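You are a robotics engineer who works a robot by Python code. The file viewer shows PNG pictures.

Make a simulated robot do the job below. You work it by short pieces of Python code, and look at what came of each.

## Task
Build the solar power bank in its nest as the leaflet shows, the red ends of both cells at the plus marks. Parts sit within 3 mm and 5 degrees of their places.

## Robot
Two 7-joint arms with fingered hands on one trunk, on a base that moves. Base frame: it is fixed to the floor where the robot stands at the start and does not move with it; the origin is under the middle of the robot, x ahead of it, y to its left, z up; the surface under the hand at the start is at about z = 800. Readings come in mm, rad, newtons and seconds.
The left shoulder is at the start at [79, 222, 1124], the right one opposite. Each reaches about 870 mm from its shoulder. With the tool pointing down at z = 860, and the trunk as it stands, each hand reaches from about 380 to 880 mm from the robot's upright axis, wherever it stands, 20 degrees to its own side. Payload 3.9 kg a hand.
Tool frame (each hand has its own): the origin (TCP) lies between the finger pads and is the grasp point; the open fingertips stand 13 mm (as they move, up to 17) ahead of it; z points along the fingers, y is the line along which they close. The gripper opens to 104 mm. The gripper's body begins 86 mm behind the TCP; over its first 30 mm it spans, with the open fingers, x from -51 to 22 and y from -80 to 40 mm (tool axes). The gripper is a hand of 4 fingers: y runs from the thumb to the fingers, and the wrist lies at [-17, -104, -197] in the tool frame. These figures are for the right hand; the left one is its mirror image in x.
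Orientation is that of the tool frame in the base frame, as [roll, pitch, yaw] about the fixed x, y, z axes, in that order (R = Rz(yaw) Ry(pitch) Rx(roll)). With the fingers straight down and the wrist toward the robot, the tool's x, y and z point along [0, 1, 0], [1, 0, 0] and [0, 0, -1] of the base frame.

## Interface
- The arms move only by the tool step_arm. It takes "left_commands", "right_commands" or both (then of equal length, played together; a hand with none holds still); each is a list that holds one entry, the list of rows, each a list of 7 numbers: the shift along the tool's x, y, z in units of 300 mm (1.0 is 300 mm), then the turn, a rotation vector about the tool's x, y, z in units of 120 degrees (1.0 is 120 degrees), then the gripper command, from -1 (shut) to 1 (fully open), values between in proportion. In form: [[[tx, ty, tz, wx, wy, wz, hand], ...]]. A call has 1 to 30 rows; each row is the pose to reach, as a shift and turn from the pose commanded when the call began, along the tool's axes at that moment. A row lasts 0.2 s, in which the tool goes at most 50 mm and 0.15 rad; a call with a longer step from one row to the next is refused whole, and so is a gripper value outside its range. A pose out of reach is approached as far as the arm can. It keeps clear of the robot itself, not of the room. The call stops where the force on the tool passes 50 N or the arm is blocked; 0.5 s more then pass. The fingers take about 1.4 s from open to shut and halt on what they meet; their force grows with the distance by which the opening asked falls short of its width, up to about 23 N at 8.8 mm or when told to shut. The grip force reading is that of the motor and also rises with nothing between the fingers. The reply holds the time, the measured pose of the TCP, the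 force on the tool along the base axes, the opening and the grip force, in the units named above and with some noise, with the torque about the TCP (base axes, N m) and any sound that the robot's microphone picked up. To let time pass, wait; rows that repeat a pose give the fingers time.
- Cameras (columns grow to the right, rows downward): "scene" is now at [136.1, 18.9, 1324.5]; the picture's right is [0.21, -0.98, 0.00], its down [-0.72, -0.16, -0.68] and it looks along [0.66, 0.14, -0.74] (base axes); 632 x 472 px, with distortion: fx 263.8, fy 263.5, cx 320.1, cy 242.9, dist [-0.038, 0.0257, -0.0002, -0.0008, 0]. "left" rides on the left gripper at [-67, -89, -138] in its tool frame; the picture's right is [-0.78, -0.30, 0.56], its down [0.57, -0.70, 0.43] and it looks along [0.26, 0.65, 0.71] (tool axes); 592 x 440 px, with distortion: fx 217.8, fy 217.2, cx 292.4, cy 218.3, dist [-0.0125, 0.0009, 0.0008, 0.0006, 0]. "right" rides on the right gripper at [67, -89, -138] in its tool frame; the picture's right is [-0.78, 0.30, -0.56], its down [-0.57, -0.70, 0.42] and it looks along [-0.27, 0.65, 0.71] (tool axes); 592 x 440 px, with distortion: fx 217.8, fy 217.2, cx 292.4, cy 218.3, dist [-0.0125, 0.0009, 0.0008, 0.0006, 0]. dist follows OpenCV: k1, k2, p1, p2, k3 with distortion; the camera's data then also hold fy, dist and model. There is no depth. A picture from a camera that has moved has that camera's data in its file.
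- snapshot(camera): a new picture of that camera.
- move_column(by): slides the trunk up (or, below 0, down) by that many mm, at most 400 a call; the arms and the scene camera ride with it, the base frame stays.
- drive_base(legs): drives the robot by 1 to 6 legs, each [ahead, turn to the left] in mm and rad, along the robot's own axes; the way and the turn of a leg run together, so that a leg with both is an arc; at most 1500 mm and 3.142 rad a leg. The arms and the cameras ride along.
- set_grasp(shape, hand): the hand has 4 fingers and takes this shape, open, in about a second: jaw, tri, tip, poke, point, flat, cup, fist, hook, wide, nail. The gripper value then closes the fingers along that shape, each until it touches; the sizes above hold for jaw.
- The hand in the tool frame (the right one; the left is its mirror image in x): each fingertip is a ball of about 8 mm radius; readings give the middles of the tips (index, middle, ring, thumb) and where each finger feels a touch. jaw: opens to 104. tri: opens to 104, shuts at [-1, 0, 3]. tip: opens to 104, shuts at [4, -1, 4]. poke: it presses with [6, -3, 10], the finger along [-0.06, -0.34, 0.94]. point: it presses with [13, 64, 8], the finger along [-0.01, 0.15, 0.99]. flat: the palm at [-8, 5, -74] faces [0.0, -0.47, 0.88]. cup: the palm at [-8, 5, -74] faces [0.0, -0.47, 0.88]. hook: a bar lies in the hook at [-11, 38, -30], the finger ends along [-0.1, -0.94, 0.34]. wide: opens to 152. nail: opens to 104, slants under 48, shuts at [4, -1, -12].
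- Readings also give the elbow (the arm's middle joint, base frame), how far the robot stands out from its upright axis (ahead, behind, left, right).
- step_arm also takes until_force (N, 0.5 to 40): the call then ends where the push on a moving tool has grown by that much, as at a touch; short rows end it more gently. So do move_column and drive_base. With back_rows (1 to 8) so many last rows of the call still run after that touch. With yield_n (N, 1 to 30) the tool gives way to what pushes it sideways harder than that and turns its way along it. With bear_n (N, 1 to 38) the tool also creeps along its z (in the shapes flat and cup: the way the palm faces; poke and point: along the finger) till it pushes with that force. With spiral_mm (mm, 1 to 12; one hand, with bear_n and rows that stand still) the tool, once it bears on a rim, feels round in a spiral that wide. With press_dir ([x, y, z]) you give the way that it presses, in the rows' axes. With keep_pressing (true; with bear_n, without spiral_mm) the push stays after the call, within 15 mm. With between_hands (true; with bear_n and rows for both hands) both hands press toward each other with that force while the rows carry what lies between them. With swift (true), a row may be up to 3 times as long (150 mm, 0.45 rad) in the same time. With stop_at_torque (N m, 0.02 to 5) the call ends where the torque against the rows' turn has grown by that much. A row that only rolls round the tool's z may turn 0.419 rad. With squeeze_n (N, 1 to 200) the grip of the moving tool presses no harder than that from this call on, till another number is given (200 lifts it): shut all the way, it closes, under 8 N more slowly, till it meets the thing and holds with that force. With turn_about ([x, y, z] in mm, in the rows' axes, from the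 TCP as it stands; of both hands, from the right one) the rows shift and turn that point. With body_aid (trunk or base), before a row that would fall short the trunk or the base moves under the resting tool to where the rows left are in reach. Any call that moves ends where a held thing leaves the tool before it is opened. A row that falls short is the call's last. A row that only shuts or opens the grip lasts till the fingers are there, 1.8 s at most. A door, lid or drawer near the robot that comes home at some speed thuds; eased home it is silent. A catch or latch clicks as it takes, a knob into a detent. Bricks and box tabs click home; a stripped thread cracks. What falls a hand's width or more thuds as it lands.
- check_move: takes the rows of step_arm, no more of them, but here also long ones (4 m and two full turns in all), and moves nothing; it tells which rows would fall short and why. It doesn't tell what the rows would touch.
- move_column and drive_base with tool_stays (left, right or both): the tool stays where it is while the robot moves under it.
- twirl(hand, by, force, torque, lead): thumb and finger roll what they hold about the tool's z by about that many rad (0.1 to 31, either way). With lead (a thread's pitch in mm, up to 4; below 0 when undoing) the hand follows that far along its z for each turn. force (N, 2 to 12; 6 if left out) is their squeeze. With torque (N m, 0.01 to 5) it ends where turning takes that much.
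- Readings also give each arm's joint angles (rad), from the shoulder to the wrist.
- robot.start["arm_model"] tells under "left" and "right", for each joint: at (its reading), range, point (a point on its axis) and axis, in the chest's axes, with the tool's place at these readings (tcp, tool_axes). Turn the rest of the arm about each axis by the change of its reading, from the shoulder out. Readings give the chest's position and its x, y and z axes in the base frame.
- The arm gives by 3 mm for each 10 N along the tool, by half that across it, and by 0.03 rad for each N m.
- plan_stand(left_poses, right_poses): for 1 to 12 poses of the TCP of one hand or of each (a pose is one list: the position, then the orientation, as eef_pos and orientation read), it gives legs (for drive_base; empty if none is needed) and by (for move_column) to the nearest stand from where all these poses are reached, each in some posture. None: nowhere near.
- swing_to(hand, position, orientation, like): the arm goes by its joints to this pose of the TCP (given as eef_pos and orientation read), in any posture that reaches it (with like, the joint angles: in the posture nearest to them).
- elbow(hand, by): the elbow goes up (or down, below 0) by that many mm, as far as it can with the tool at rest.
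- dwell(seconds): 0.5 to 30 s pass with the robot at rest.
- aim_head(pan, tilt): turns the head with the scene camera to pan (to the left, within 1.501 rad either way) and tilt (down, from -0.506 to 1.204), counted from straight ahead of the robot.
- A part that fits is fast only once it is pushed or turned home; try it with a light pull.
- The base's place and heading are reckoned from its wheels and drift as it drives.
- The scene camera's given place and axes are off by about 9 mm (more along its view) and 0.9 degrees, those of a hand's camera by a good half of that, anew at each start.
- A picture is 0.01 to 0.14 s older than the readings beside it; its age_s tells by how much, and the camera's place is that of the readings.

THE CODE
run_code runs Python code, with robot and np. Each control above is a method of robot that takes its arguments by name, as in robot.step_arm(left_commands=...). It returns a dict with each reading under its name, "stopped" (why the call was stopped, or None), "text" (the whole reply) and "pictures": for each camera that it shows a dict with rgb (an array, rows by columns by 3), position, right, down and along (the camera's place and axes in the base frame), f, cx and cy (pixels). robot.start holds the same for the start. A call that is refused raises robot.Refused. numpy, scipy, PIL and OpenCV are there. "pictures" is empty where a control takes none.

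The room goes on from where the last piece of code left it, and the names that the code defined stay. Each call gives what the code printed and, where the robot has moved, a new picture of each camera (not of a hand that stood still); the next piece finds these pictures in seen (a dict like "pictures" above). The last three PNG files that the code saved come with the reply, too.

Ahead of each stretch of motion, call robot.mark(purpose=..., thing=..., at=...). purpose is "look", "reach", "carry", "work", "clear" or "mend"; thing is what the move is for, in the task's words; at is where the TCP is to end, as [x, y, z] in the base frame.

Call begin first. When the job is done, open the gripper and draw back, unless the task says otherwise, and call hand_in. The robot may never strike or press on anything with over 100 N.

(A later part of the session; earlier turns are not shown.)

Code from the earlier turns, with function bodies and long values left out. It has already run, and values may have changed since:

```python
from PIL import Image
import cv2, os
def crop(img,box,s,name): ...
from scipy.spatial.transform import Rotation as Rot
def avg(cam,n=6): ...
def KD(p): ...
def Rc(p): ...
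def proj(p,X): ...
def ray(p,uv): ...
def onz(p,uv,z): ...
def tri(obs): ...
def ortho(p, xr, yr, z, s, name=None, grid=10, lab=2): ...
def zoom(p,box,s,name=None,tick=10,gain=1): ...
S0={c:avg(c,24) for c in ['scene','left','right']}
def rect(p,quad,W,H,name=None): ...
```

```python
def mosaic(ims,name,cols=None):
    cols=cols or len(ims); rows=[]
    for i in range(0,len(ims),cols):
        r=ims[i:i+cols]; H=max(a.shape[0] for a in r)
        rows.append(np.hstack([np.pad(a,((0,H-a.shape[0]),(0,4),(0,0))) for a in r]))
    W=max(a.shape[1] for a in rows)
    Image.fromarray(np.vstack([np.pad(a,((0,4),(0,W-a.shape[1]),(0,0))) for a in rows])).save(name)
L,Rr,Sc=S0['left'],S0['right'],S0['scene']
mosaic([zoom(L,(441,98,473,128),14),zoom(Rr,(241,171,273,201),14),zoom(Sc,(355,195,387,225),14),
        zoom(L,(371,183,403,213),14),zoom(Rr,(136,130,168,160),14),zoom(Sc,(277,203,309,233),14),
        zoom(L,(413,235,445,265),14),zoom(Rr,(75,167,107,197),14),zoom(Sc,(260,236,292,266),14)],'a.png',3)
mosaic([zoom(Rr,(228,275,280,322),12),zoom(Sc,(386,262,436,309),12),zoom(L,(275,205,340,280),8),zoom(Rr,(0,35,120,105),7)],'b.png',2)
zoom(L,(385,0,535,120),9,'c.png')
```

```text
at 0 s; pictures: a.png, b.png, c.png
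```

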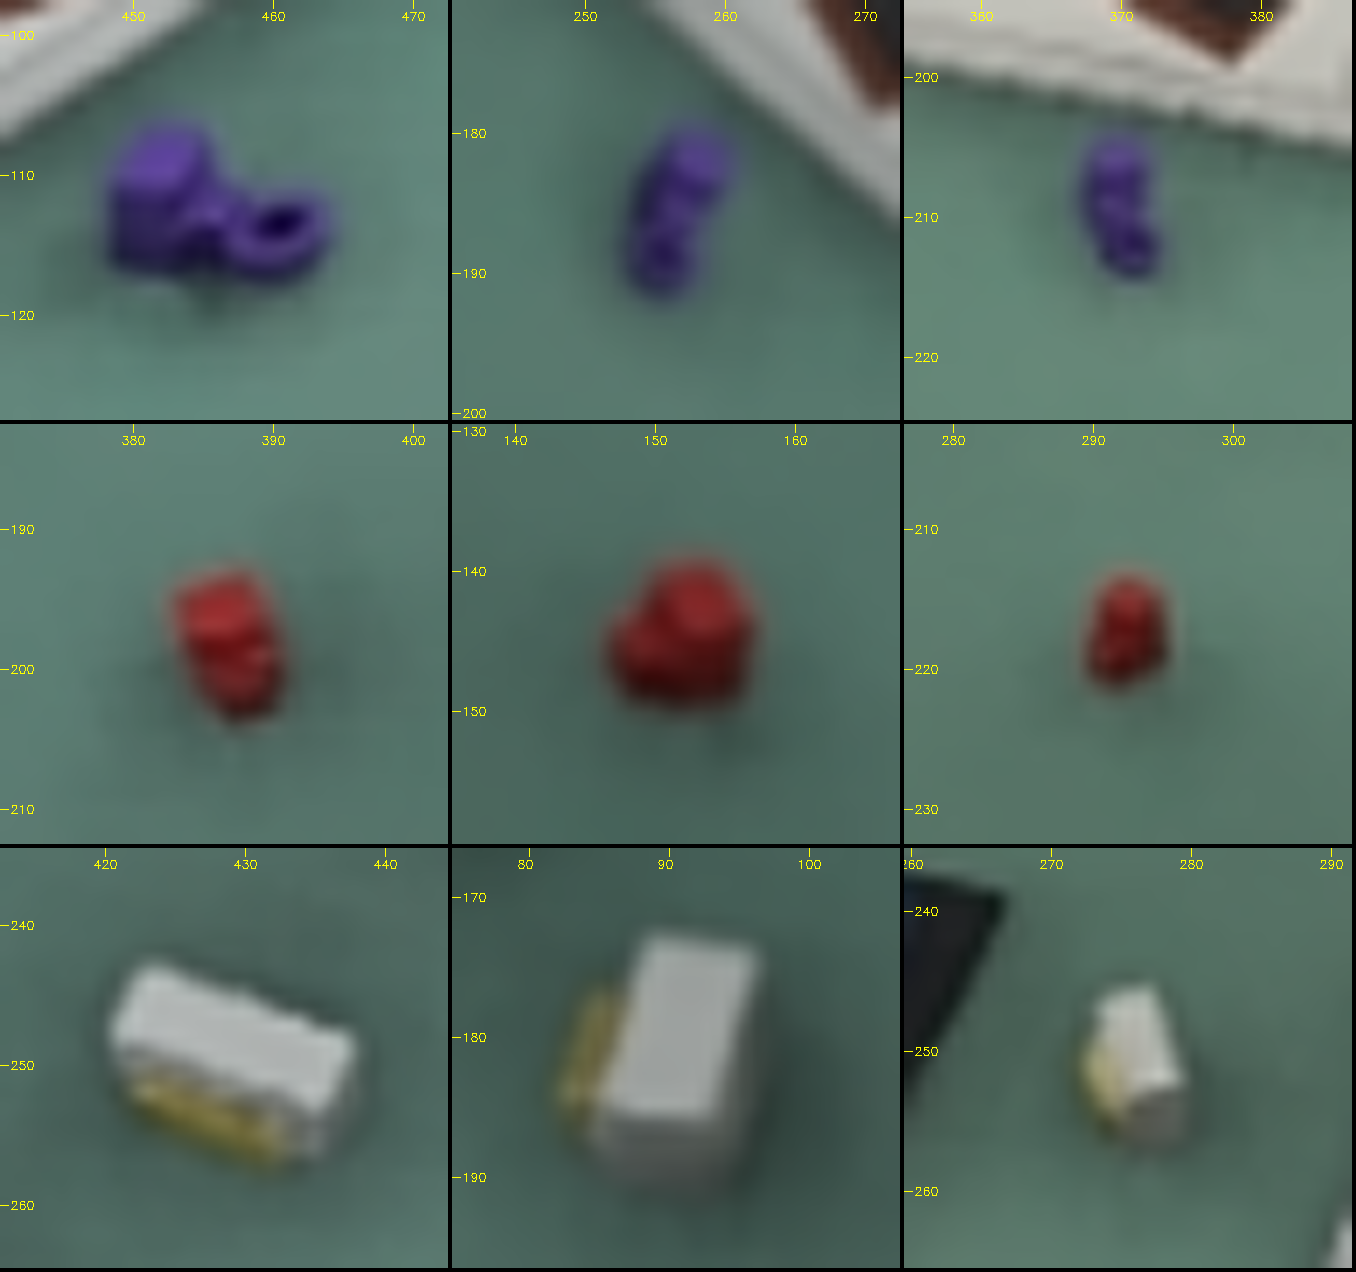

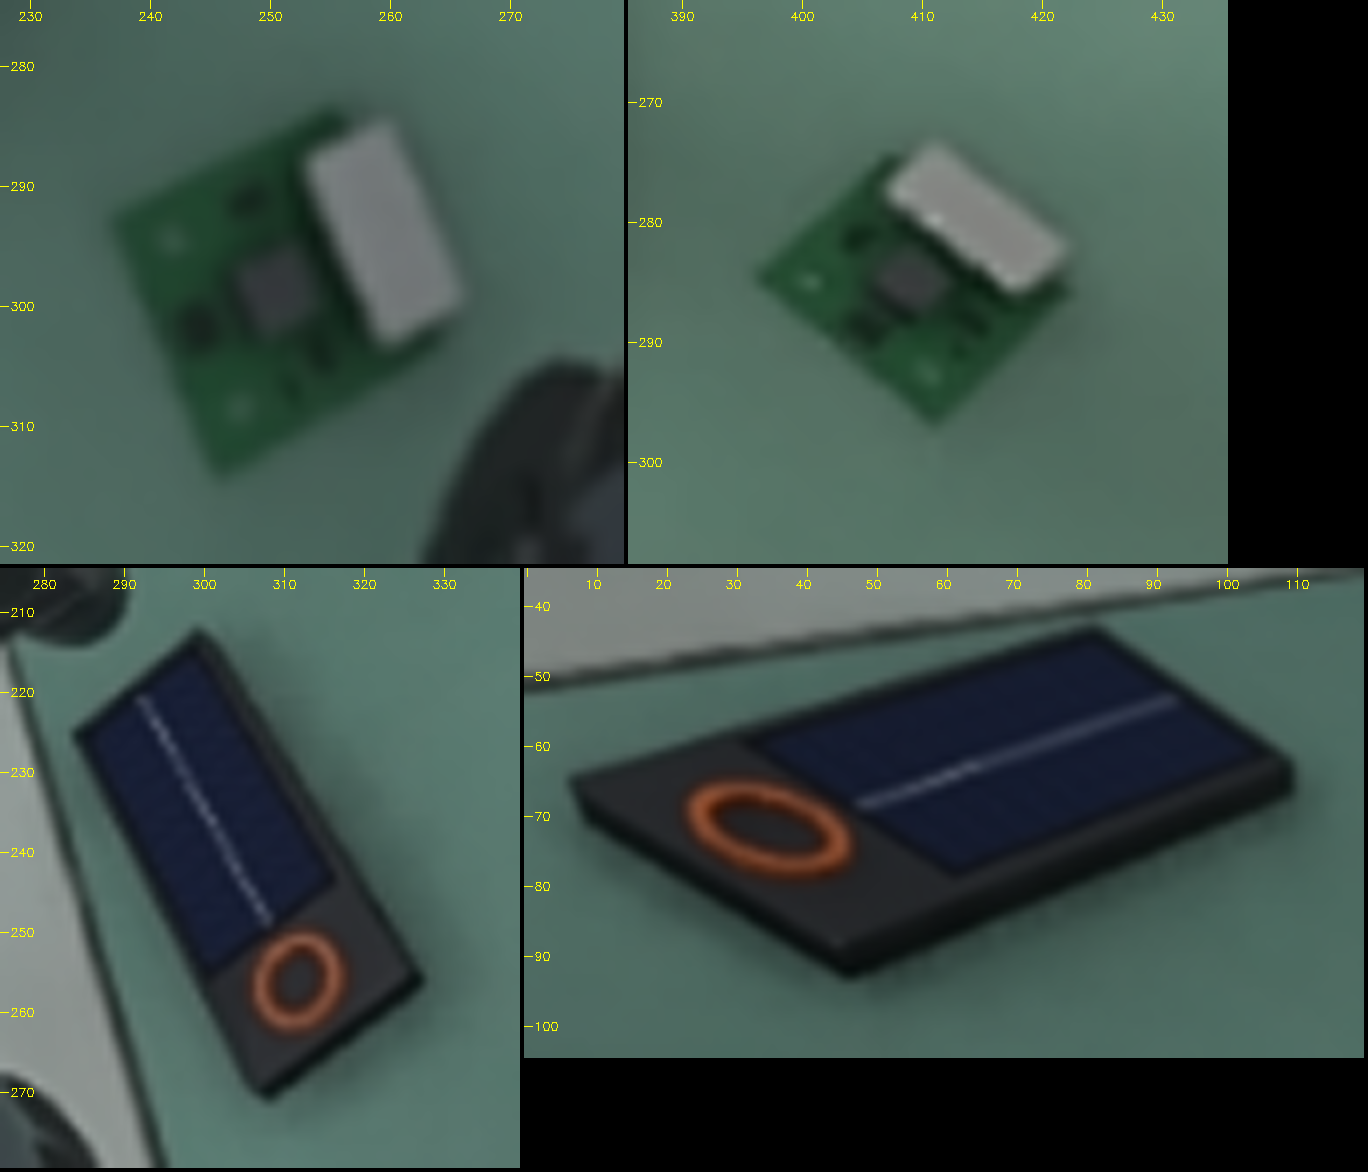

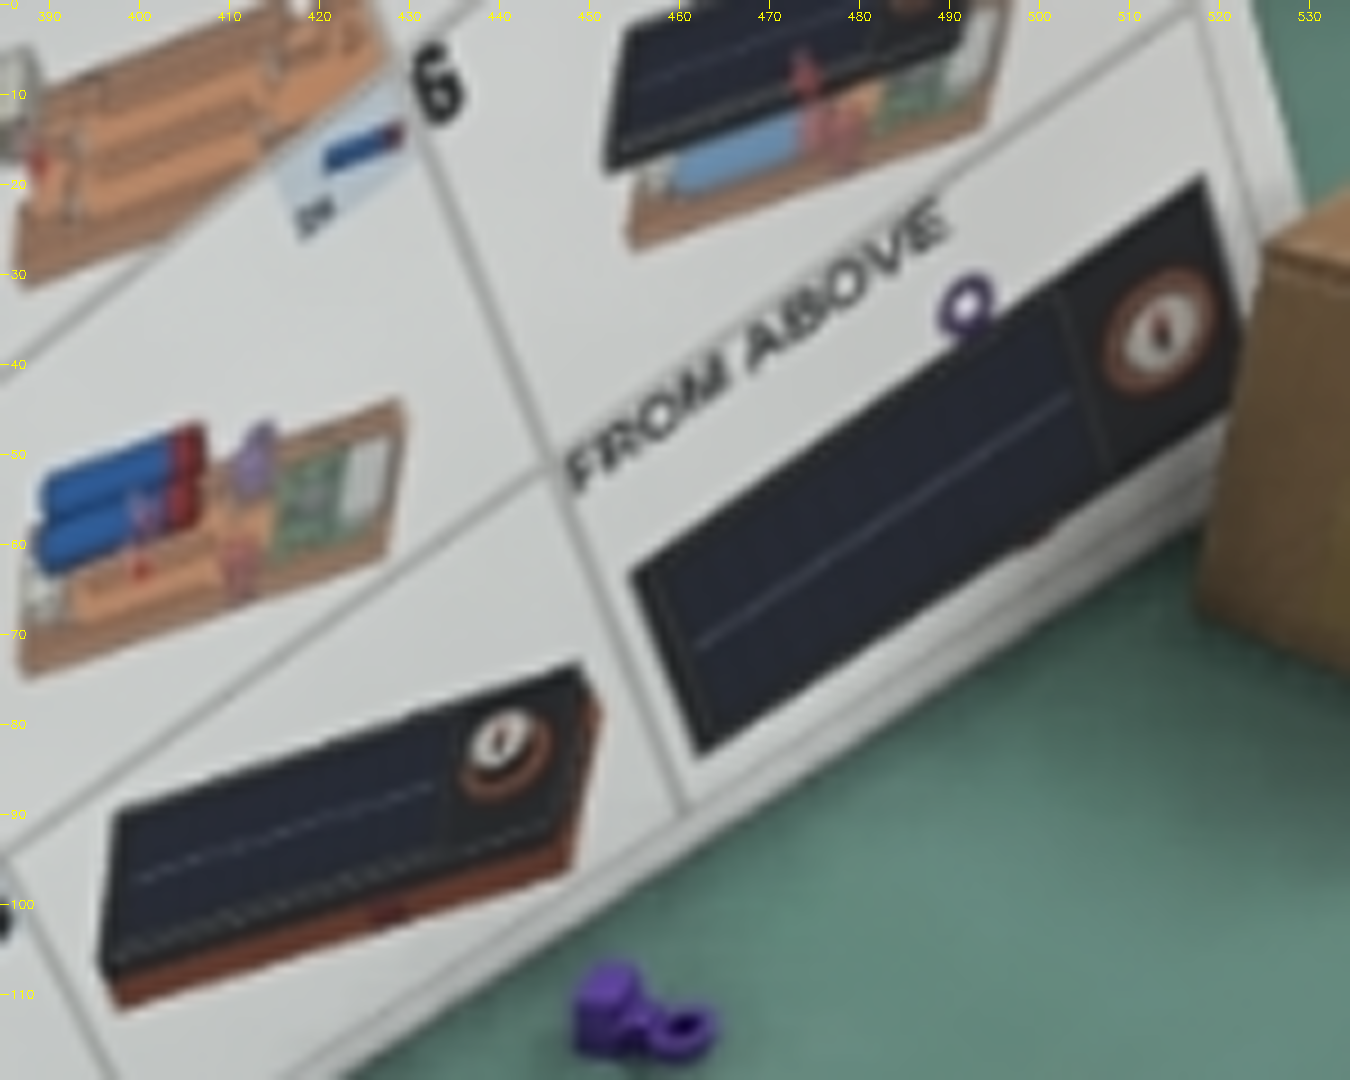

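```python
zoom(Rr,(88,176,244,298),8,'a.png')
zoom(Sc,(284,234,386,296),12,'b.png')
mosaic([zoom(Rr,(0,110,100,195),7,gain=1.5),zoom(Sc,(195,178,290,275),7,gain=1.3)],'c.png')
for i in range(5):
    r=robot.snapshot(camera='left'); print(r['pictures']['left']['position'],r.get('left_eef_pos'),r.get('left_orientation'),r.keys() if i==0 else '')
```

```text
[ 416.   268.5 1220.5] None None dict_keys(['stopped', 'text', 'taken', 'pictures'])
[ 416.   268.5 1220.5] None None 
[ 416.   268.5 1220.5] None None 
[ 416.   268.5 1220.5] None None 
[ 416.   268.5 1220.5] None None
at 0 s; pictures: a.png, b.png, c.png
```

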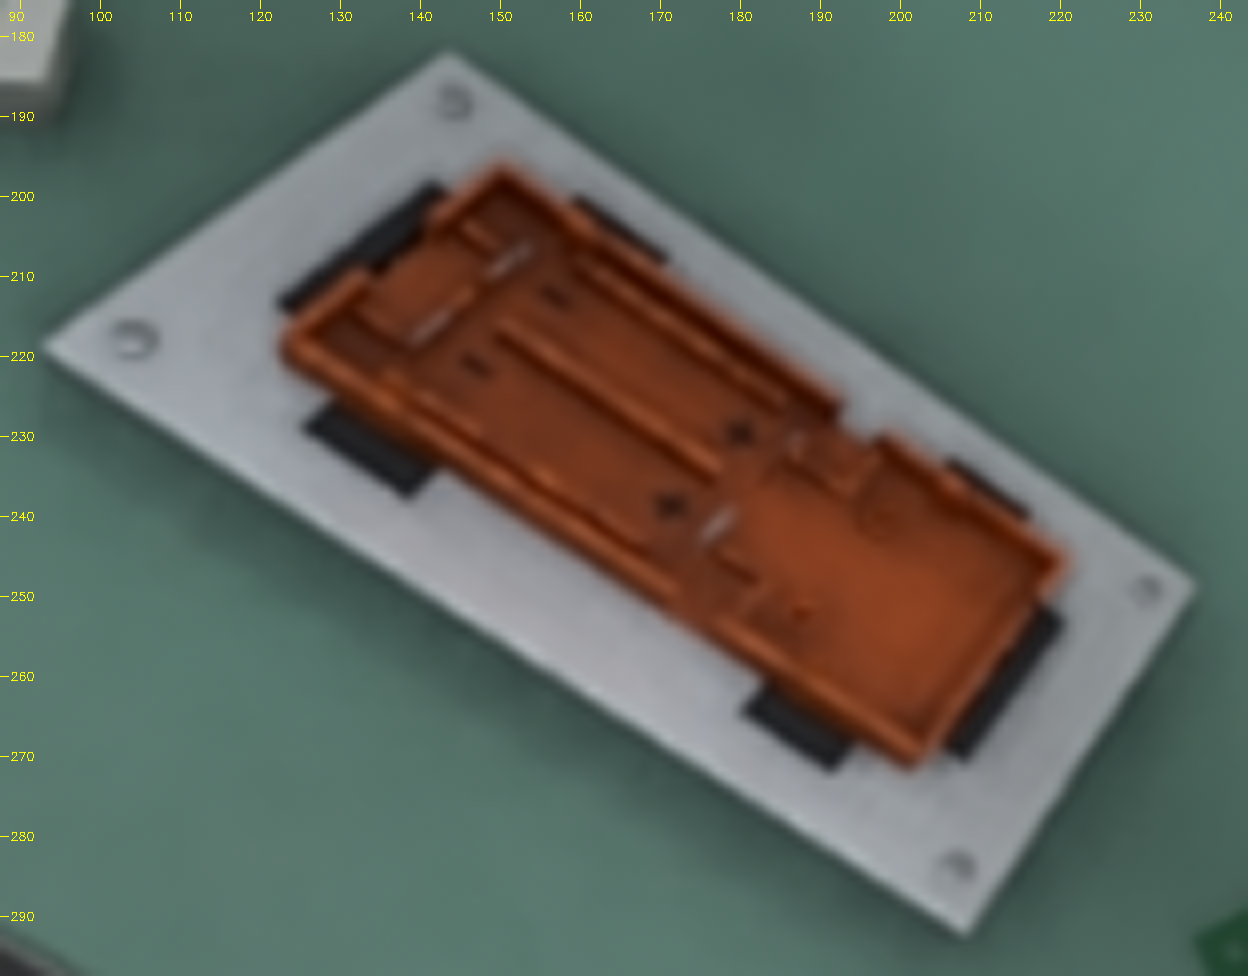

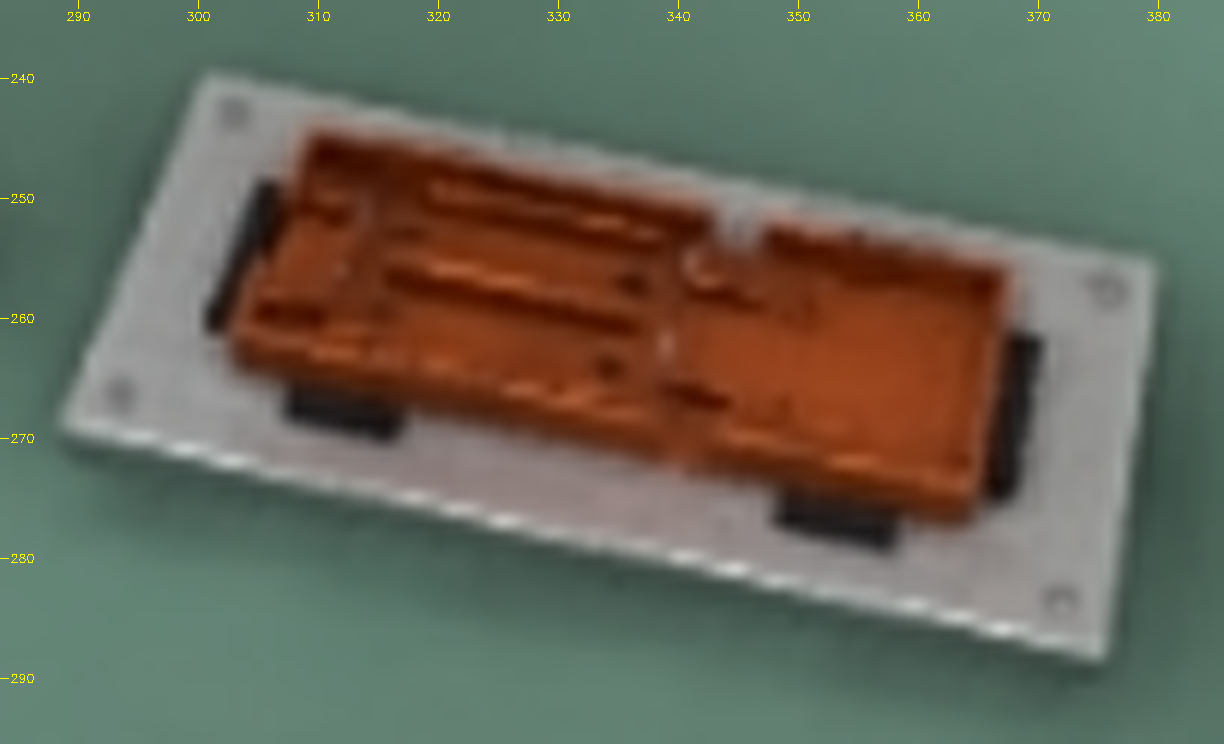

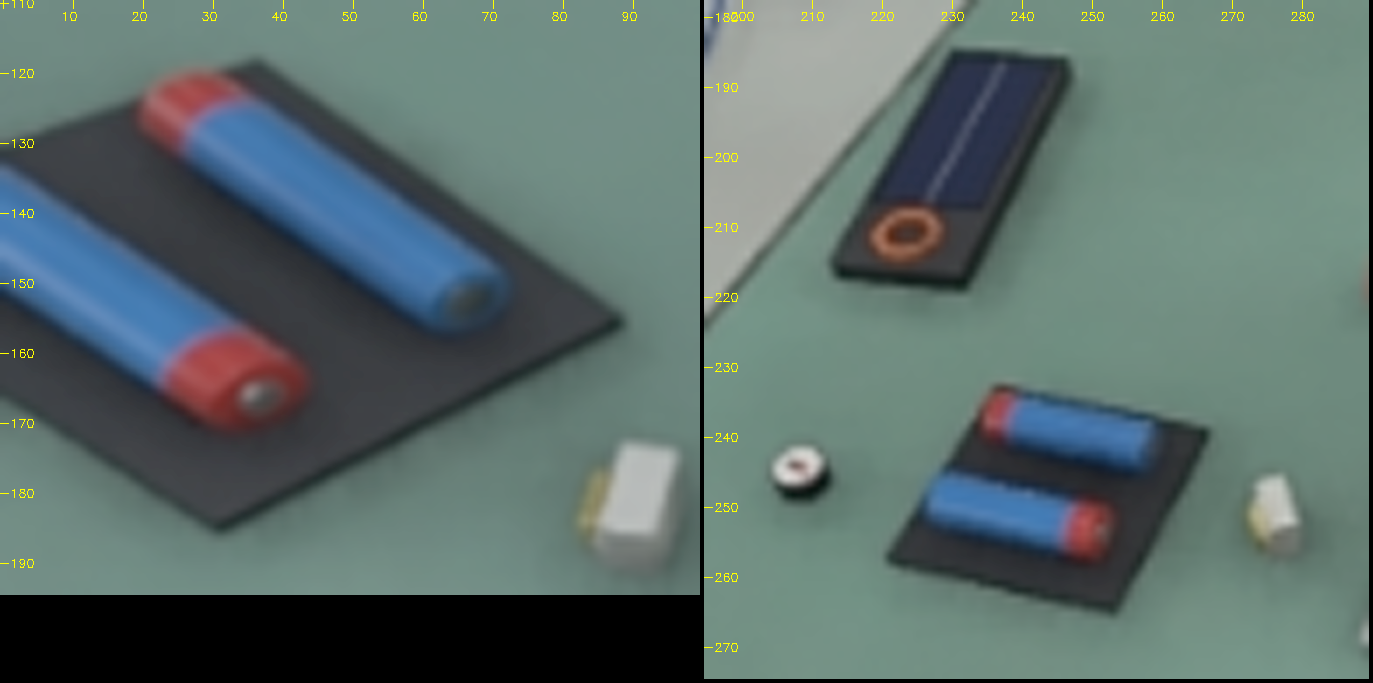

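```python
from scipy.optimize import least_squares
V={'L0':dict(L,cam='left'),'R0':dict(Rr,cam='right'),'S0':dict(Sc,cam='scene')}
OBS=[]
def add(v,box0,s,pts,off=(0,0),sig=0.35):
    for k,(X,Y) in pts.items():
        OBS[:]=[o for o in OBS if not(o[0]==v and o[1]==k)]
        OBS.append((v,k,np.array([box0[0]+(X-off[0])/s-.5,box0[1]+(Y-off[1])/s-.5]),sig))
add('L0',(425,125),8,dict(pFL=(90,701),pNL=(445,1075),pFR=(1150,116),sFL=(160,705),sNL=(454,1005),sFR=(1145,170),plusF=(739,536),plusN=(846,614),minF=(477,665),minN=(566,745),shFL=(300,663),shNL=(524,876),shFR=(1115,218)))
add('R0',(88,176),8,dict(pFL=(449,50),pNL=(41,346),pFR=(1199,586),pNR=(966,938),sFL=(452,102),sNL=(134,340),sFR=(1146,589),sNR=(955,867),plusF=(741,433),plusN=(671,507),minF=(556,296),minN=(477,366),shFL=(502,158),shNL=(279,333),shFR=(1072,558),shNR=(920,762)))
add('S0',(284,234),12,dict(pFL=(207,70),pNL=(58,425),pFR=(1160,260),pNR=(1108,655),sFL=(233,111),sNL=(120,394),sFR=(1106,290),sNR=(1061,599),plusF=(631,283),plusN=(609,368),minF=(405,233),minN=(377,314)))
add('L0',(325,180),8,dict(mFR=(556,522),mNR=(800,877),mFL=(224,701),mNL=(406,1057),comp=(147,1024)))
add('R0',(0,110),7,dict(mFR=(625,320),mNR=(219,526),mFL=(258,58)))
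add('S0',(195,178),7,dict(mFR=(1211,430),mNR=(1116,611),mNL=(887,560),comp=(799,466),lidA=(1001,62),lidB=(928,202),ring=(906,231)),off=(704,0))
add('L0',(275,205),8,dict(lidA=(140,696),lidB=(270,921),ring=(299,980)),off=(0,568))
add('R0',(0,35),7,dict(lidA=(1178,698),lidB=(857,805),ring=(769,826)),off=(524,568))
add('L0',(413,235),14,dict(la1=(150,960),la2=(357,1043),la3=(320,1112),la4=(108,1032)),off=(0,848),sig=.5)
add('R0',(75,167),14,dict(la1=(762,948),la2=(712,1116),la3=(603,1110),la4=(648,932)),off=(452,848),sig=.5)
add('L0',(371,183),14,dict(btn=(216,603)),off=(0,424),sig=.5); add('R0',(136,130),14,dict(btn=(702,596)),off=(452,424),sig=.5); add('S0',(277,203),14,dict(btn=(1129,598)),off=(904,424),sig=.5)
add('L0',(441,98),14,dict(eye=(162,158),eyer=(281,220)),sig=.5); add('R0',(241,171),14,dict(eye=(698,158),eyer=(661,252)),off=(452,0),sig=.6); add('S0',(355,195),14,dict(eye=(1119,155),eyer=(1136,244)),off=(904,0),sig=.6)
add('R0',(228,275),12,dict(h1=(173,238),h2=(240,407),u1=(305,160),u2=(386,118),u3=(468,302),u4=(388,347),b1=(108,217),b2=(220,482)),sig=.5)
add('S0',(386,262),12,dict(h1=(812,282),h2=(930,373),u1=(884,190),u2=(935,139),u3=(1072,246),u4=(1020,297),b1=(754,277),b2=(934,428)),off=(628,0),sig=.5)
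CAL={c:np.zeros(6) for c in ['left','right','scene']}
def cor(p,c=None):
    c=CAL[p['cam']] if c is None else c
    R=Rc(p); q=dict(p); q['position']=p['position']+R.T@c[:3]
    R2=Rot.from_rotvec(c[3:]).as_matrix().T@R
    q['right'],q['down'],q['along']=R2; return q
PT={}; EXTRA=[]
def BA(verbose=True):
    names=sorted({o[1] for o in OBS if sum(1 for q in OBS if q[1]==o[1])>1})
    for n in names:
        if n not in PT: PT[n]=tri([(cor(V[o[0]]),o[2]) for o in OBS if o[1]==n])[0]
    cams=list(CAL); vs=sorted({o[0] for o in OBS})
    byv={v:[o for o in OBS if o[0]==v and o[1] in names] for v in vs}
    def f(x):
        r=[]; C={c:x[6*i:6*i+6] for i,c in enumerate(cams)}; Pn=x[18:].reshape(-1,3)
        for v in vs:
            os_=byv[v]; q=cor(V[v],C[V[v]['cam']])
            r.append(((proj(q,Pn[[names.index(o[1]) for o in os_]])-np.array([o[2] for o in os_]))/np.array([o[3] for o in os_])[:,None]).ravel())
        for c in cams:
            k=1 if c=='scene' else .55
            r.append(C[c]/np.array([4,4,7,.009,.009,.009])/k)
        D=dict(zip(names,Pn))
        for e in EXTRA: r.append(np.atleast_1d(e(D,C)))
        return np.concatenate(r)
    x0=np.concatenate([CAL[c] for c in cams]+[PT[n] for n in names])
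    s=least_squares(f,x0,x_scale=np.concatenate([[1,1,1,.003,.003,.003]*3,np.ones(3*len(names))]),loss='soft_l1',f_scale=1.5)
    for i,c in enumerate(cams): CAL[c]=s.x[6*i:6*i+6]
    for n,X in zip(names,s.x[18:].reshape(-1,3)): PT[n]=X
    cov=np.linalg.inv(s.jac.T@s.jac); sd=np.sqrt(np.diag(cov))
    if verbose:
        for i,c in enumerate(cams): print(c,np.round(CAL[c][:3],2),np.round(np.degrees(CAL[c][3:]),2),'sd',np.round(sd[6*i:6*i+3],2),np.round(np.degrees(sd[6*i+3:6*i+6]),2))
        for v in vs:
            q=cor(V[v]); e={o[1]:proj(q,PT[o[1]])-o[2] for o in byv[v]}
            print(v,'rms %.2f'%np.sqrt(np.mean(np.square(list(e.values())))),'mean',np.round(np.mean(list(e.values()),0),2),{k:np.round(a,1).tolist() for k,a in e.items() if np.abs(a).max()>.8})
    return names
np.set_printoptions(suppress=True,linewidth=200)
EXTRA.append(lambda D,C: (np.array([D[k][2] for k in ['pFL','pNL','pFR','pNR']])-D['pFL'][2])/.2)
EXTRA.append(lambda D,C: (np.array([D[k][2] for k in ['mFL','mNL','mFR','mNR']])-D['mFL'][2])/.2)
for n in BA(): print(n,np.round(PT[n],1))
```

```text
left [-2.12 -1.14 -3.34] [ 0.26  0.16 -0.28] sd [2.61 2.04 3.34] [0.25 0.24 0.22]
right [-1.67  2.73  2.25] [ 0.04 -0.07 -0.24] sd [2.2  2.37 3.06] [0.22 0.24 0.22]
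scene [ 1.55 -2.07  4.58] [-0.3   0.81  0.19] sd [2.82 3.07 4.22] [0.26 0.26 0.23]
L0 rms 0.13 mean [-0.01 -0.  ] {}
R0 rms 0.12 mean [0.   0.01] {}
S0 rms 0.16 mean [-0.   -0.01] {}
b1 [518.  -93.4 793.6]
b2 [ 491.7 -129.1  791.7]
btn [685.5 207.2 812.9]
comp [535.7 397.4 804.9]
eye [775.1  -8.4 811.7]
eyer [759.  -13.7 802.7]
h1 [ 521.2 -105.5  790.7]
h2 [ 502.8 -127.4  792.9]
la1 [562.6 213.8 814.6]
la2 [542.7 202.2 813.1]
la3 [538.1 210.4 811. ]
la4 [557.9 222.9 812.9]
lidA [789.7 424.8 806. ]
lidB [684.3 412.7 809.8]
mFL [596.4 345.5 798.7]
mFR [591.6 254.2 798.7]
mNL [505.2 348.3 798.7]
mNR [501.2 258.3 798.7]
minF [563.5 107.2 809.3]
minN [541.5 108.5 808.2]
pFL [602.  162.  805.4]
pFR [591.3 -49.3 805.3]
pNL [501.3 166.6 805.4]
pNR [489.9 -45.  805.4]
plusF [559.7  58.7 808.6]
plusN [537.4  59.7 807.9]
ring [661.8 411.1 811.7]
sFL [591.5 152.9 806.5]
sFR [582.4 -39.2 804.7]
sNL [510.9 156.6 806.3]
sNR [501.7 -35.1 804.8]
shFL [578.1 132.4 821.5]
shFR [571.6 -18.1 819.8]
shNL [521.3 135.6 820.7]
u1 [ 539.9 -117.6  799.8]
u2 [ 551.9 -126.7  803.4]
u3 [ 532.9 -153.9  801. ]
u4 [ 520.7 -144.4  798.4]
at 0 s; pictures: none, as the robot has not moved
```

```python
AM=robot.start['arm_model']
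def Rpsi(psi,tx=0,ty=0):
    # fingers down, tool y along direction psi (deg); tx,ty: extra turn about tool x / y
    return Rot.from_euler('xyz',[np.pi,0,np.radians(psi+90)]).as_matrix()@Rot.from_rotvec(np.radians([tx,ty,0])).as_matrix()
def rod(a,t):
    K=np.array([[0,-a[2],a[1]],[a[2],0,-a[0]],[-a[1],a[0],0]]); return np.eye(3)+np.sin(t)*K+(1-np.cos(t))*K@K
def fk(h,q,chest=np.array([0,0,1122.2])):
    m=AM[h]; R=np.eye(3); t=np.zeros(3); pts=[]; axs=[]
    for i in range(7):
        a=np.array(m['axis'][i]); a/=np.linalg.norm(a); p=np.array(m['point'][i])
        pts.append(R@p+t+chest); axs.append(R@a)
        Ri=rod(a,q[i]-m['at'][i]); t=R@(p-Ri@p)+t; R=R@Ri
    return R@np.array(m['tcp'])+t+chest, R@np.array(m['tool_axes']).T, np.array(pts), np.array(axs)
def ik(h,pos,R,q0,chest=np.array([0,0,1122.2]),it=80):
    q=np.array(q0,float); rg=np.array(AM[h]['range']); lo,hi=rg[:,0]+.04,rg[:,1]-.04
    for k in range(it):
        p,Rq,pts,axs=fk(h,q,chest)
        e=np.concatenate([(pos-p)/300,Rot.from_matrix(R@Rq.T).as_rotvec()])
        if np.abs(e).max()<5e-4: break
        J=np.vstack([np.cross(axs,p-pts).T/300,axs.T])
        w=np.ones(7)
        for _ in range(3):
            Jw=J*w; dq=w*(Jw.T@np.linalg.solve(Jw@Jw.T+1e-3*np.eye(6),e))
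            bad=((q<=lo+1e-6)&(dq<0))|((q>=hi-1e-6)&(dq>0))
            if not bad.any(): break
            w[bad]=0
        dq*=min(1,.3/np.abs(dq).max()); q=np.clip(q+dq,lo,hi)
    return q,np.linalg.norm(e[:3])*300,np.degrees(np.linalg.norm(e[3:]))
def sweep(h,pos,cz=1122.2):
    ch=np.array([0,0,cz]); out=[]
    q,_,_=ik(h,np.array(pos,float),Rpsi(0),AM[h]['at'],ch)
    for sg in (-1,1):
        qq=q.copy(); last=0
        for a in range(0,271,10):
            q2,e1,e2=ik(h,np.array(pos,float),Rpsi(sg*a),qq,ch)
            if e1>1 or e2>.5: break
            qq=q2; last=sg*a
        out.append((last,np.round(qq,2).tolist()))
    return out
for h,pos in [('left',(550,212,815)),('left',(555,85,825)),('left',(577,305,815)),('left',(720,415,810)),('left',(775,-8,815)),('right',(775,-8,815)),('right',(560,40,825)),('right',(577,305,815))]:
    print(h,pos,sweep(h,pos))
```

```text
left (550, 212, 815) [(-220, [1.29, 0.78, -1.4, 1.46, 1.65, -1.96, -2.9]), (90, [0.47, -0.28, -0.02, 1.47, -0.92, -1.96, 1.5])]
left (555, 85, 825) [(-230, [1.44, 0.46, -1.49, 1.28, 1.71, -1.96, -2.91]), (70, [0.47, -0.32, -0.32, 1.42, -0.81, -1.96, 1.47])]
left (577, 305, 815) [(-200, [1.27, 0.83, -1.38, 1.15, 1.71, -1.96, -2.91]), (180, [1.45, -0.04, 1.92, 0.57, -1.73, -1.96, 2.84])]
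left (720, 415, 810) [(-40, [0.99, 0.72, -0.32, 0.58, 1.31, -1.21, -0.97]), (90, [1.12, 0.37, -0.44, 0.37, 0.08, -1.49, 1.69])]
left (775, -8, 815) [(-30, [1.25, 0.14, -0.88, 0.59, 0.97, -0.86, 0.09]), (20, [1.5, -0.03, -1.86, 0.36, 1.38, -0.94, 1.29])]
right (775, -8, 815) [(-10, [1.41, 0.13, -1.03, 0.27, -2.3, 0.92, -2.42]), (10, [1.32, 0.23, -0.93, 0.38, -2.14, 0.82, -2.89])]
right (560, 40, 825) [(-120, [1.56, -0.15, -1.59, 0.16, -1.61, 1.97, -0.49]), (50, [1.33, 0.79, -1.43, 1.52, -1.73, 0.69, -2.96])]
right (577, 305, 815) [(0, [1.57, -0.36, -1.17, 0.36, -2.38, 1.11, -1.97]), (0, [1.57, -0.36, -1.17, 0.36, -2.38, 1.11, -1.97])]
at 0 s; pictures: none, as the robot has not moved
```

```python
def sweep2(h,pos,ch):
    out=[]; ch=np.array(ch,float)
    q,_,_=ik(h,np.array(pos,float),Rpsi(0),AM[h]['at'],ch)
    for sg in (-1,1):
        qq=q.copy(); last=0
        for a in range(0,271,10):
            q2,e1,e2=ik(h,np.array(pos,float),Rpsi(sg*a),qq,ch)
            if e1>1 or e2>.5: break
            qq=q2; last=sg*a
        out.append(last)
    return out
for ch in [(70,0,1122),(110,0,1122),(140,0,1122),(110,0,1200)]:
    print(ch)
    for n,h,pos in [('lamp','left',(550,212,815)),('shell','left',(551,127,825)),('shellbtn','left',(526,37,825)),('cell','left',(577,305,815)),('lid','left',(720,415,810)),('btn','left',(685,207,815)),('eye','left',(775,-8,815)),('eye','right',(775,-8,815)),('shell','right',(560,36,825)),('brd','right',(537,-136,805)),('brd','left',(537,-136,805))]:
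        print('  ',n,h,sweep2(h,pos,ch),end=';')
    print()
print(tri([(cor(V['S0']),(285,464)),(cor(V['R0']),(8,428))]))
mosaic([zoom(Sc,(150,270,520,472),3,tick=20,gain=1.6)],'a.png')
mosaic([zoom(L,(450,270,592,440),3,tick=20,gain=1.6),zoom(Rr,(0,270,240,440),3,tick=20,gain=1.6)],'b.png')
```

```text
(70, 0, 1122)
   lamp left [-240, 80];   shell left [-250, 70];   shellbtn left [-260, 50];   cell left [-220, 110];   lid left [-70, 130];   btn left [-200, 160];   eye left [-80, 60];   eye right [-60, 20];   shell right [-270, 50];   brd right [-270, 40];   brd left [-240, 30];
(110, 0, 1122)
   lamp left [-240, 80];   shell left [-260, 70];   shellbtn left [-270, 50];   cell left [-220, 100];   lid left [-100, 160];   btn left [-210, 100];   eye left [-100, 80];   eye right [-80, 30];   shell right [-270, 60];   brd right [-270, 50];   brd left [-260, 30];
(140, 0, 1122)
   lamp left [-250, 80];   shell left [-260, 70];   shellbtn left [-270, 50];   cell left [-230, 100];   lid left [-130, 170];   btn left [-220, 90];   eye left [-120, 90];   eye right [-90, 30];   shell right [-270, 60];   brd right [-270, 50];   brd left [-270, 30];
(110, 0, 1200)
   lamp left [-250, 100];   shell left [-260, 80];   shellbtn left [-270, 70];   cell left [-220, 120];   lid left [-80, 140];   btn left [-210, 170];   eye left [-90, 60];   eye right [-60, 30];   shell right [-270, 60];   brd right [-270, 100];   brd left [-250, 50];
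(array([153.50739048, 122.10986887, 262.00541992]), [array([0.2, 0.1]), array([-0.3, -0.1])])
at 0 s; pictures: a.png, b.png
```

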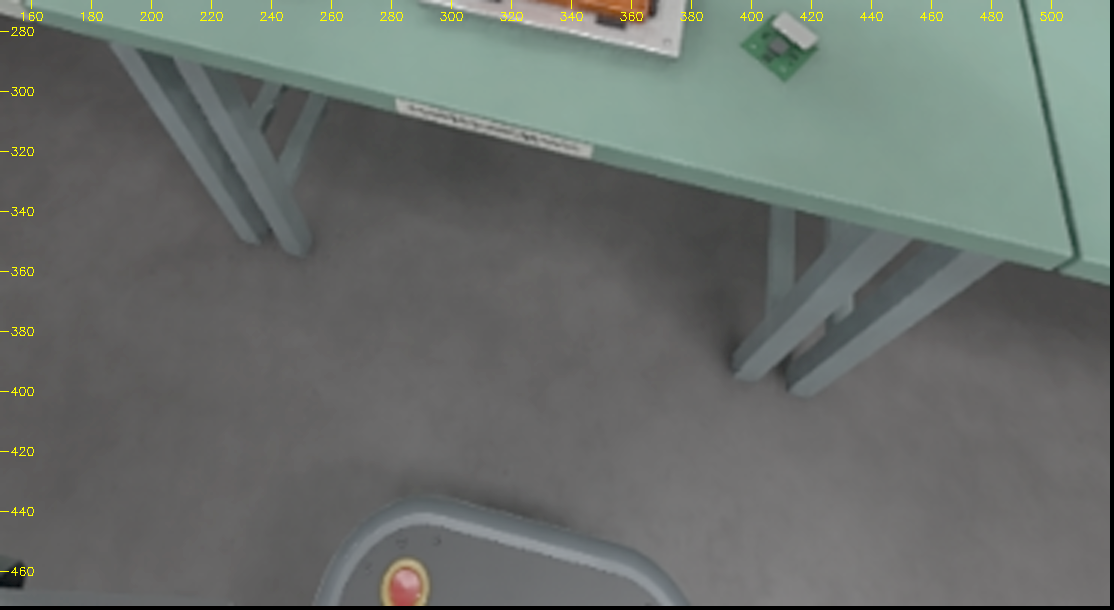

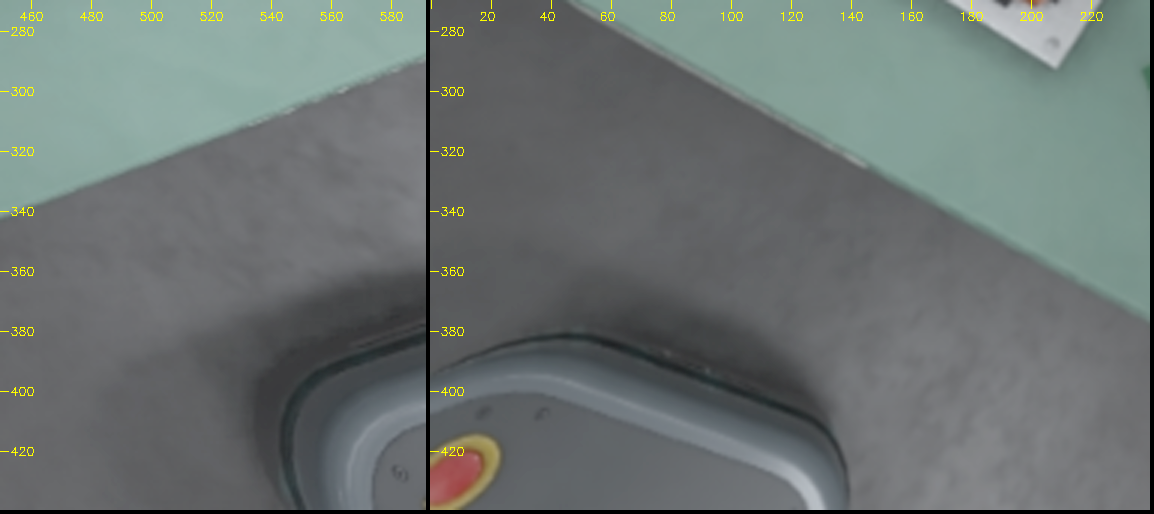

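```python
ST={}
def upd(r,show=True,h=None):
    ST.update({k:v for k,v in r.items() if k not in('pictures',)})
    if show:
        for hh in ([h] if h else ['left','right']):
            R=Rot.from_euler('xyz',r[hh+'_orientation']).as_matrix()
            print(hh,'t %.1f'%r['time_s'],'pos',r[hh+'_eef_pos'],'psi %.1f'%np.degrees(np.arctan2(R[1,1],R[0,1])),'z',np.round(R[:,2],3),'F',r[hh+'_force'],'T',r[hh+'_torque'],'gap',r[hh+'_finger_gap'],'gf',r[hh+'_gripper_force'],'stop',r['stopped'])
        ex=[l for l in r['text'].split('\n') if not any(l.startswith(k) for k in ['time_s','left_eef','left_ori','left_force:','left_torq','left_finger_gap','left_gripper','left_shape','left_fingertips','left_joint','left_elbow','right_eef','right_ori','right_force:','right_torq','right_finger_gap','right_gripper','right_shape','right_fingertips','right_joint','right_elbow','trunk travel','robot x','stands out','chest','head pan'])]
        if ex: print('   |',' | '.join(ex))
    return r
robot.mark(purpose='reach',thing='lamp',at=[550,212,815])
r=upd(robot.drive_base(legs=[[110,0]]))
r=upd(robot.set_grasp(shape='nail',hand='left'))
print(r['text'])
```

```text
left t 1.6 pos [615.0, 336.5, 1082.1] psi 0.0 z [-0.002 -0.    -1.   ] F [-0.9, -0.4, 0.1] T [-0.02, 0.02, -0.01] gap 103.7 gf 0.0 stop None
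right t 1.6 pos [578.4, -50.3, 1078.6] psi 0.0 z [-0.003 -0.001 -1.   ] F [0.5, -0.2, -0.3] T [-0.02, 0.0, 0.05] gap 103.7 gf 0.1 stop None
left t 2.5 pos [613.7, 335.6, 1082.1] psi 0.0 z [-0.002 -0.    -1.   ] F [-0.1, 0.4, 0.0] T [-0.02, 0.05, 0.03] gap 98.0 gf 0.0 stop None
right t 2.5 pos [576.0, -50.1, 1079.0] psi 0.0 z [-0.002 -0.001 -1.   ] F [-0.6, -0.1, 1.0] T [0.0, 0.0, -0.01] gap 103.7 gf 0.1 stop None
time_s: 2.5
left_eef_pos: [613.7, 335.6, 1082.1]
left_orientation: [-3.14, 0.0, 1.571]
left_force: [-0.1, 0.4, 0.0]
left_torque: [-0.02, 0.05, 0.03]
left_finger_gap: 98.0
left_gripper_force: 0.0
left_shape: nail
left_fingertips: [[-12.9, 58.0, 2.5], [11.9, -3.3, -44.3], [29.1, -7.4, -49.2], [0.1, -60.1, 1.7]]
left_joint angles: [0.463, 1.002, 0.202, 2.234, 1.047, -1.904, 0.581]
left_elbow: [311.7, 458.5, 1011.6]
right_eef_pos: [576.0, -50.1, 1079.0]
right_orientation: [-3.14, 0.001, 1.571]
right_force: [-0.6, -0.1, 1.0]
right_torque: [0.0, 0.0, -0.01]
right_finger_gap: 103.7
right_gripper_force: 0.1
right_shape: jaw
right_fingertips: [[12.7, 59.1, 2.6], [-11.4, 59.8, 4.1], [-35.0, 60.4, 0.2], [0.1, -60.0, 1.0]]
right_joint angles: [1.436, 1.052, -0.801, 2.04, -1.89, 1.733, -1.943]
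right_elbow: [426.9, -390.4, 1184.2]
trunk travel left (down, up): [-575.0, 365.0]
robot x, y, heading: [105.7, -1.5, 0.004]
stands out: [572.0, 235.0, 539.0, 466.0]
chest position: [110.2, 0.3, 1122.3]
chest axes: [[1.0, -0.0002, -0.0002], [0.0002, 1.0, -0.0001], [0.0002, 0.0001, 1.0]]
head pan, tilt: [0.215, 0.829]
at 2 s; pictures: scene, right, left
```

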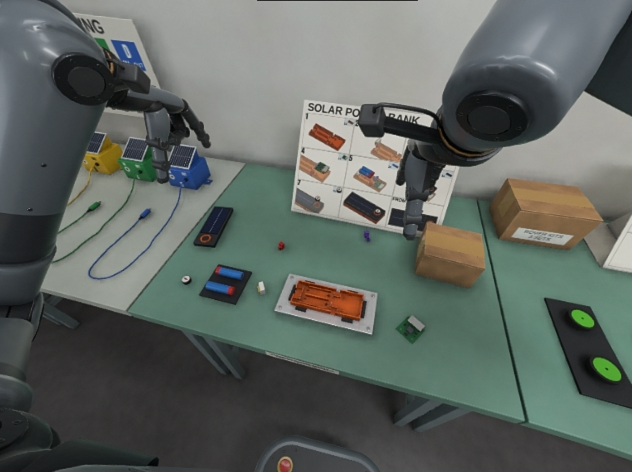

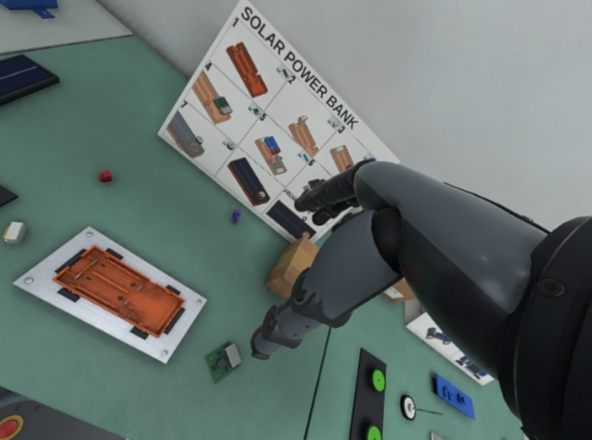

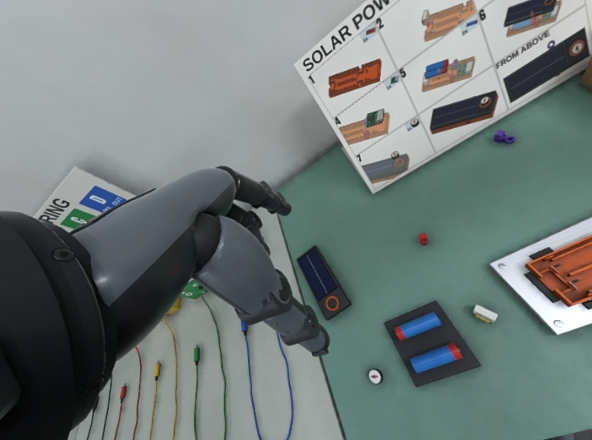

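```python
def grab(name,cam,n=12):
    p=avg(cam,n); p.pop('raw'); p['cam']=cam; V[name]=p; return p
def patch(p,X,half,s):
    g=np.arange(-half*s,half*s+1)/s
    G=np.stack(list(np.meshgrid(X[0]-g,X[1]-g,indexing='ij'))+[np.full((len(g),len(g)),X[2])],-1)
    uv=proj(p,G).astype(np.float32)
    H,W=p['rgb'].shape[:2]
    ok=(uv[...,0]>0).all() and (uv[...,1]>0).all() and (uv[...,0]<W-1).all() and (uv[...,1]<H-1).all() and (X-p['position'])@p['along']>0
    return cv2.remap(p['rgb'],uv[...,0],uv[...,1],cv2.INTER_CUBIC).astype(np.float32),ok
def track(v,names,refs=None,half=7,srch=5,thr=.8,sig=.3,s=5):
    q=cor(V[v]); out=[]
    for n in names:
        best=None
        for o in [o for o in OBS if o[1]==n and o[0]!=v and (refs is None or o[0] in refs)]:
            pr=cor(V[o[0]]); Xr=onz(pr,o[2],PT[n][2])
            a,ok1=patch(pr,Xr,half,s); b,ok2=patch(q,PT[n],half+srch,s)
            if not(ok1 and ok2): continue
            a=cv2.GaussianBlur(a,(0,0),2); b=cv2.GaussianBlur(b,(0,0),3)
            m=cv2.matchTemplate(b,a,cv2.TM_CCOEFF_NORMED); i,j=np.unravel_index(m.argmax(),m.shape)
            if 0<i<m.shape[0]-1 and 0<j<m.shape[1]-1 and (best is None or m[i,j]>best[0]):
                di=(m[i-1,j]-m[i+1,j])/2/(m[i-1,j]-2*m[i,j]+m[i+1,j]); dj=(m[i,j-1]-m[i,j+1])/2/(m[i,j-1]-2*m[i,j]+m[i,j+1])
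                d=np.array([-(i+di-srch*s)/s,-(j+dj-srch*s)/s,0]); best=(m[i,j],d,o[0])
        if best and best[0]>thr:
            OBS[:]=[o for o in OBS if not(o[0]==v and o[1]==n)]
            OBS.append((v,n,proj(q,PT[n]+best[1]),sig)); out.append('%s %.2f (%.1f %.1f)'%(n,best[0],best[1][0],best[1][1]))
    print(v,'; '.join(out))
FLAT=['pFL','pNL','pFR','pNR','sFL','sNL','sFR','sNR','plusF','plusN','minF','minN','mFL','mFR','mNL','mNR','ring','lidA','lidB']
for n,c in [('L1','left'),('R1','right'),('S1','scene')]:
    p=grab(n,c); print(n,p['position'],p['position']-V[n[0]+'0']['position'],np.degrees(Rot.from_matrix(Rc(p).T@Rc(V[n[0]+'0'])).as_rotvec()))
    track(n,FLAT,refs=[n[0]+'0'])
zoom(V['L1'],(200,140,420,400),5,'a.png',gain=1.5,tick=20)
zoom(V['L1'],(370,0,592,180),6,'b.png',tick=20)
```

```text
L1 [ 525.1  269.  1220.5] [109.1   0.5   0. ] [ 0.00252728 -0.0393264  -0.14601481]
L1 pFL 0.99 (-3.1 0.7); pNL 0.99 (-1.7 0.8); sFL 0.91 (-1.5 1.1); sNL 0.91 (-1.8 1.4); minF 0.88 (-2.4 0.6); mFL 0.99 (-1.9 0.6); mFR 1.00 (-1.7 1.0); mNL 0.99 (-1.4 1.4); mNR 1.00 (-1.5 1.0); ring 0.94 (-1.7 0.6); lidA 0.96 (-2.1 -0.4); lidB 0.96 (-0.3 1.0)
R1 [ 487.5   17.  1217.9] [108.1   0.4   0.7] [-0.12429712  0.14642829 -0.00750552]
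R1 pFL 1.00 (-4.8 0.0); pNR 1.00 (-4.0 0.3); sFL 0.81 (-4.1 0.2); sFR 0.94 (-3.8 0.3); sNR 0.96 (-4.0 0.3); plusF 0.92 (-4.5 -0.1); plusN 0.96 (-4.9 0.2); mFR 1.00 (-4.9 -0.6)
S1 [ 244.9   19.  1324.5] [108.8   0.1   0. ] [-0.00035243 -0.00000008 -0.01350876]
S1 pFL 0.99 (-2.2 -0.1); pNL 0.98 (-2.7 0.4); pFR 0.99 (-3.1 -0.0); pNR 0.98 (-1.7 1.0); sFL 0.92 (-2.0 0.4); sNL 0.90 (-2.1 0.7); sFR 0.87 (-3.9 0.6); sNR 0.94 (-2.6 -0.0); plusF 0.97 (-3.3 0.5); plusN 0.88 (-3.1 0.3); mFR 0.99 (-2.9 -0.4); mNL 1.00 (-2.6 -0.2); mNR 0.99 (-2.9 -1.1); ring 0.96 (-2.3 0.7); lidA 0.96 (-3.9 0.9); lidB 0.93 (-4.5 -0.6)
at 2 s; pictures: a.png, b.png
```

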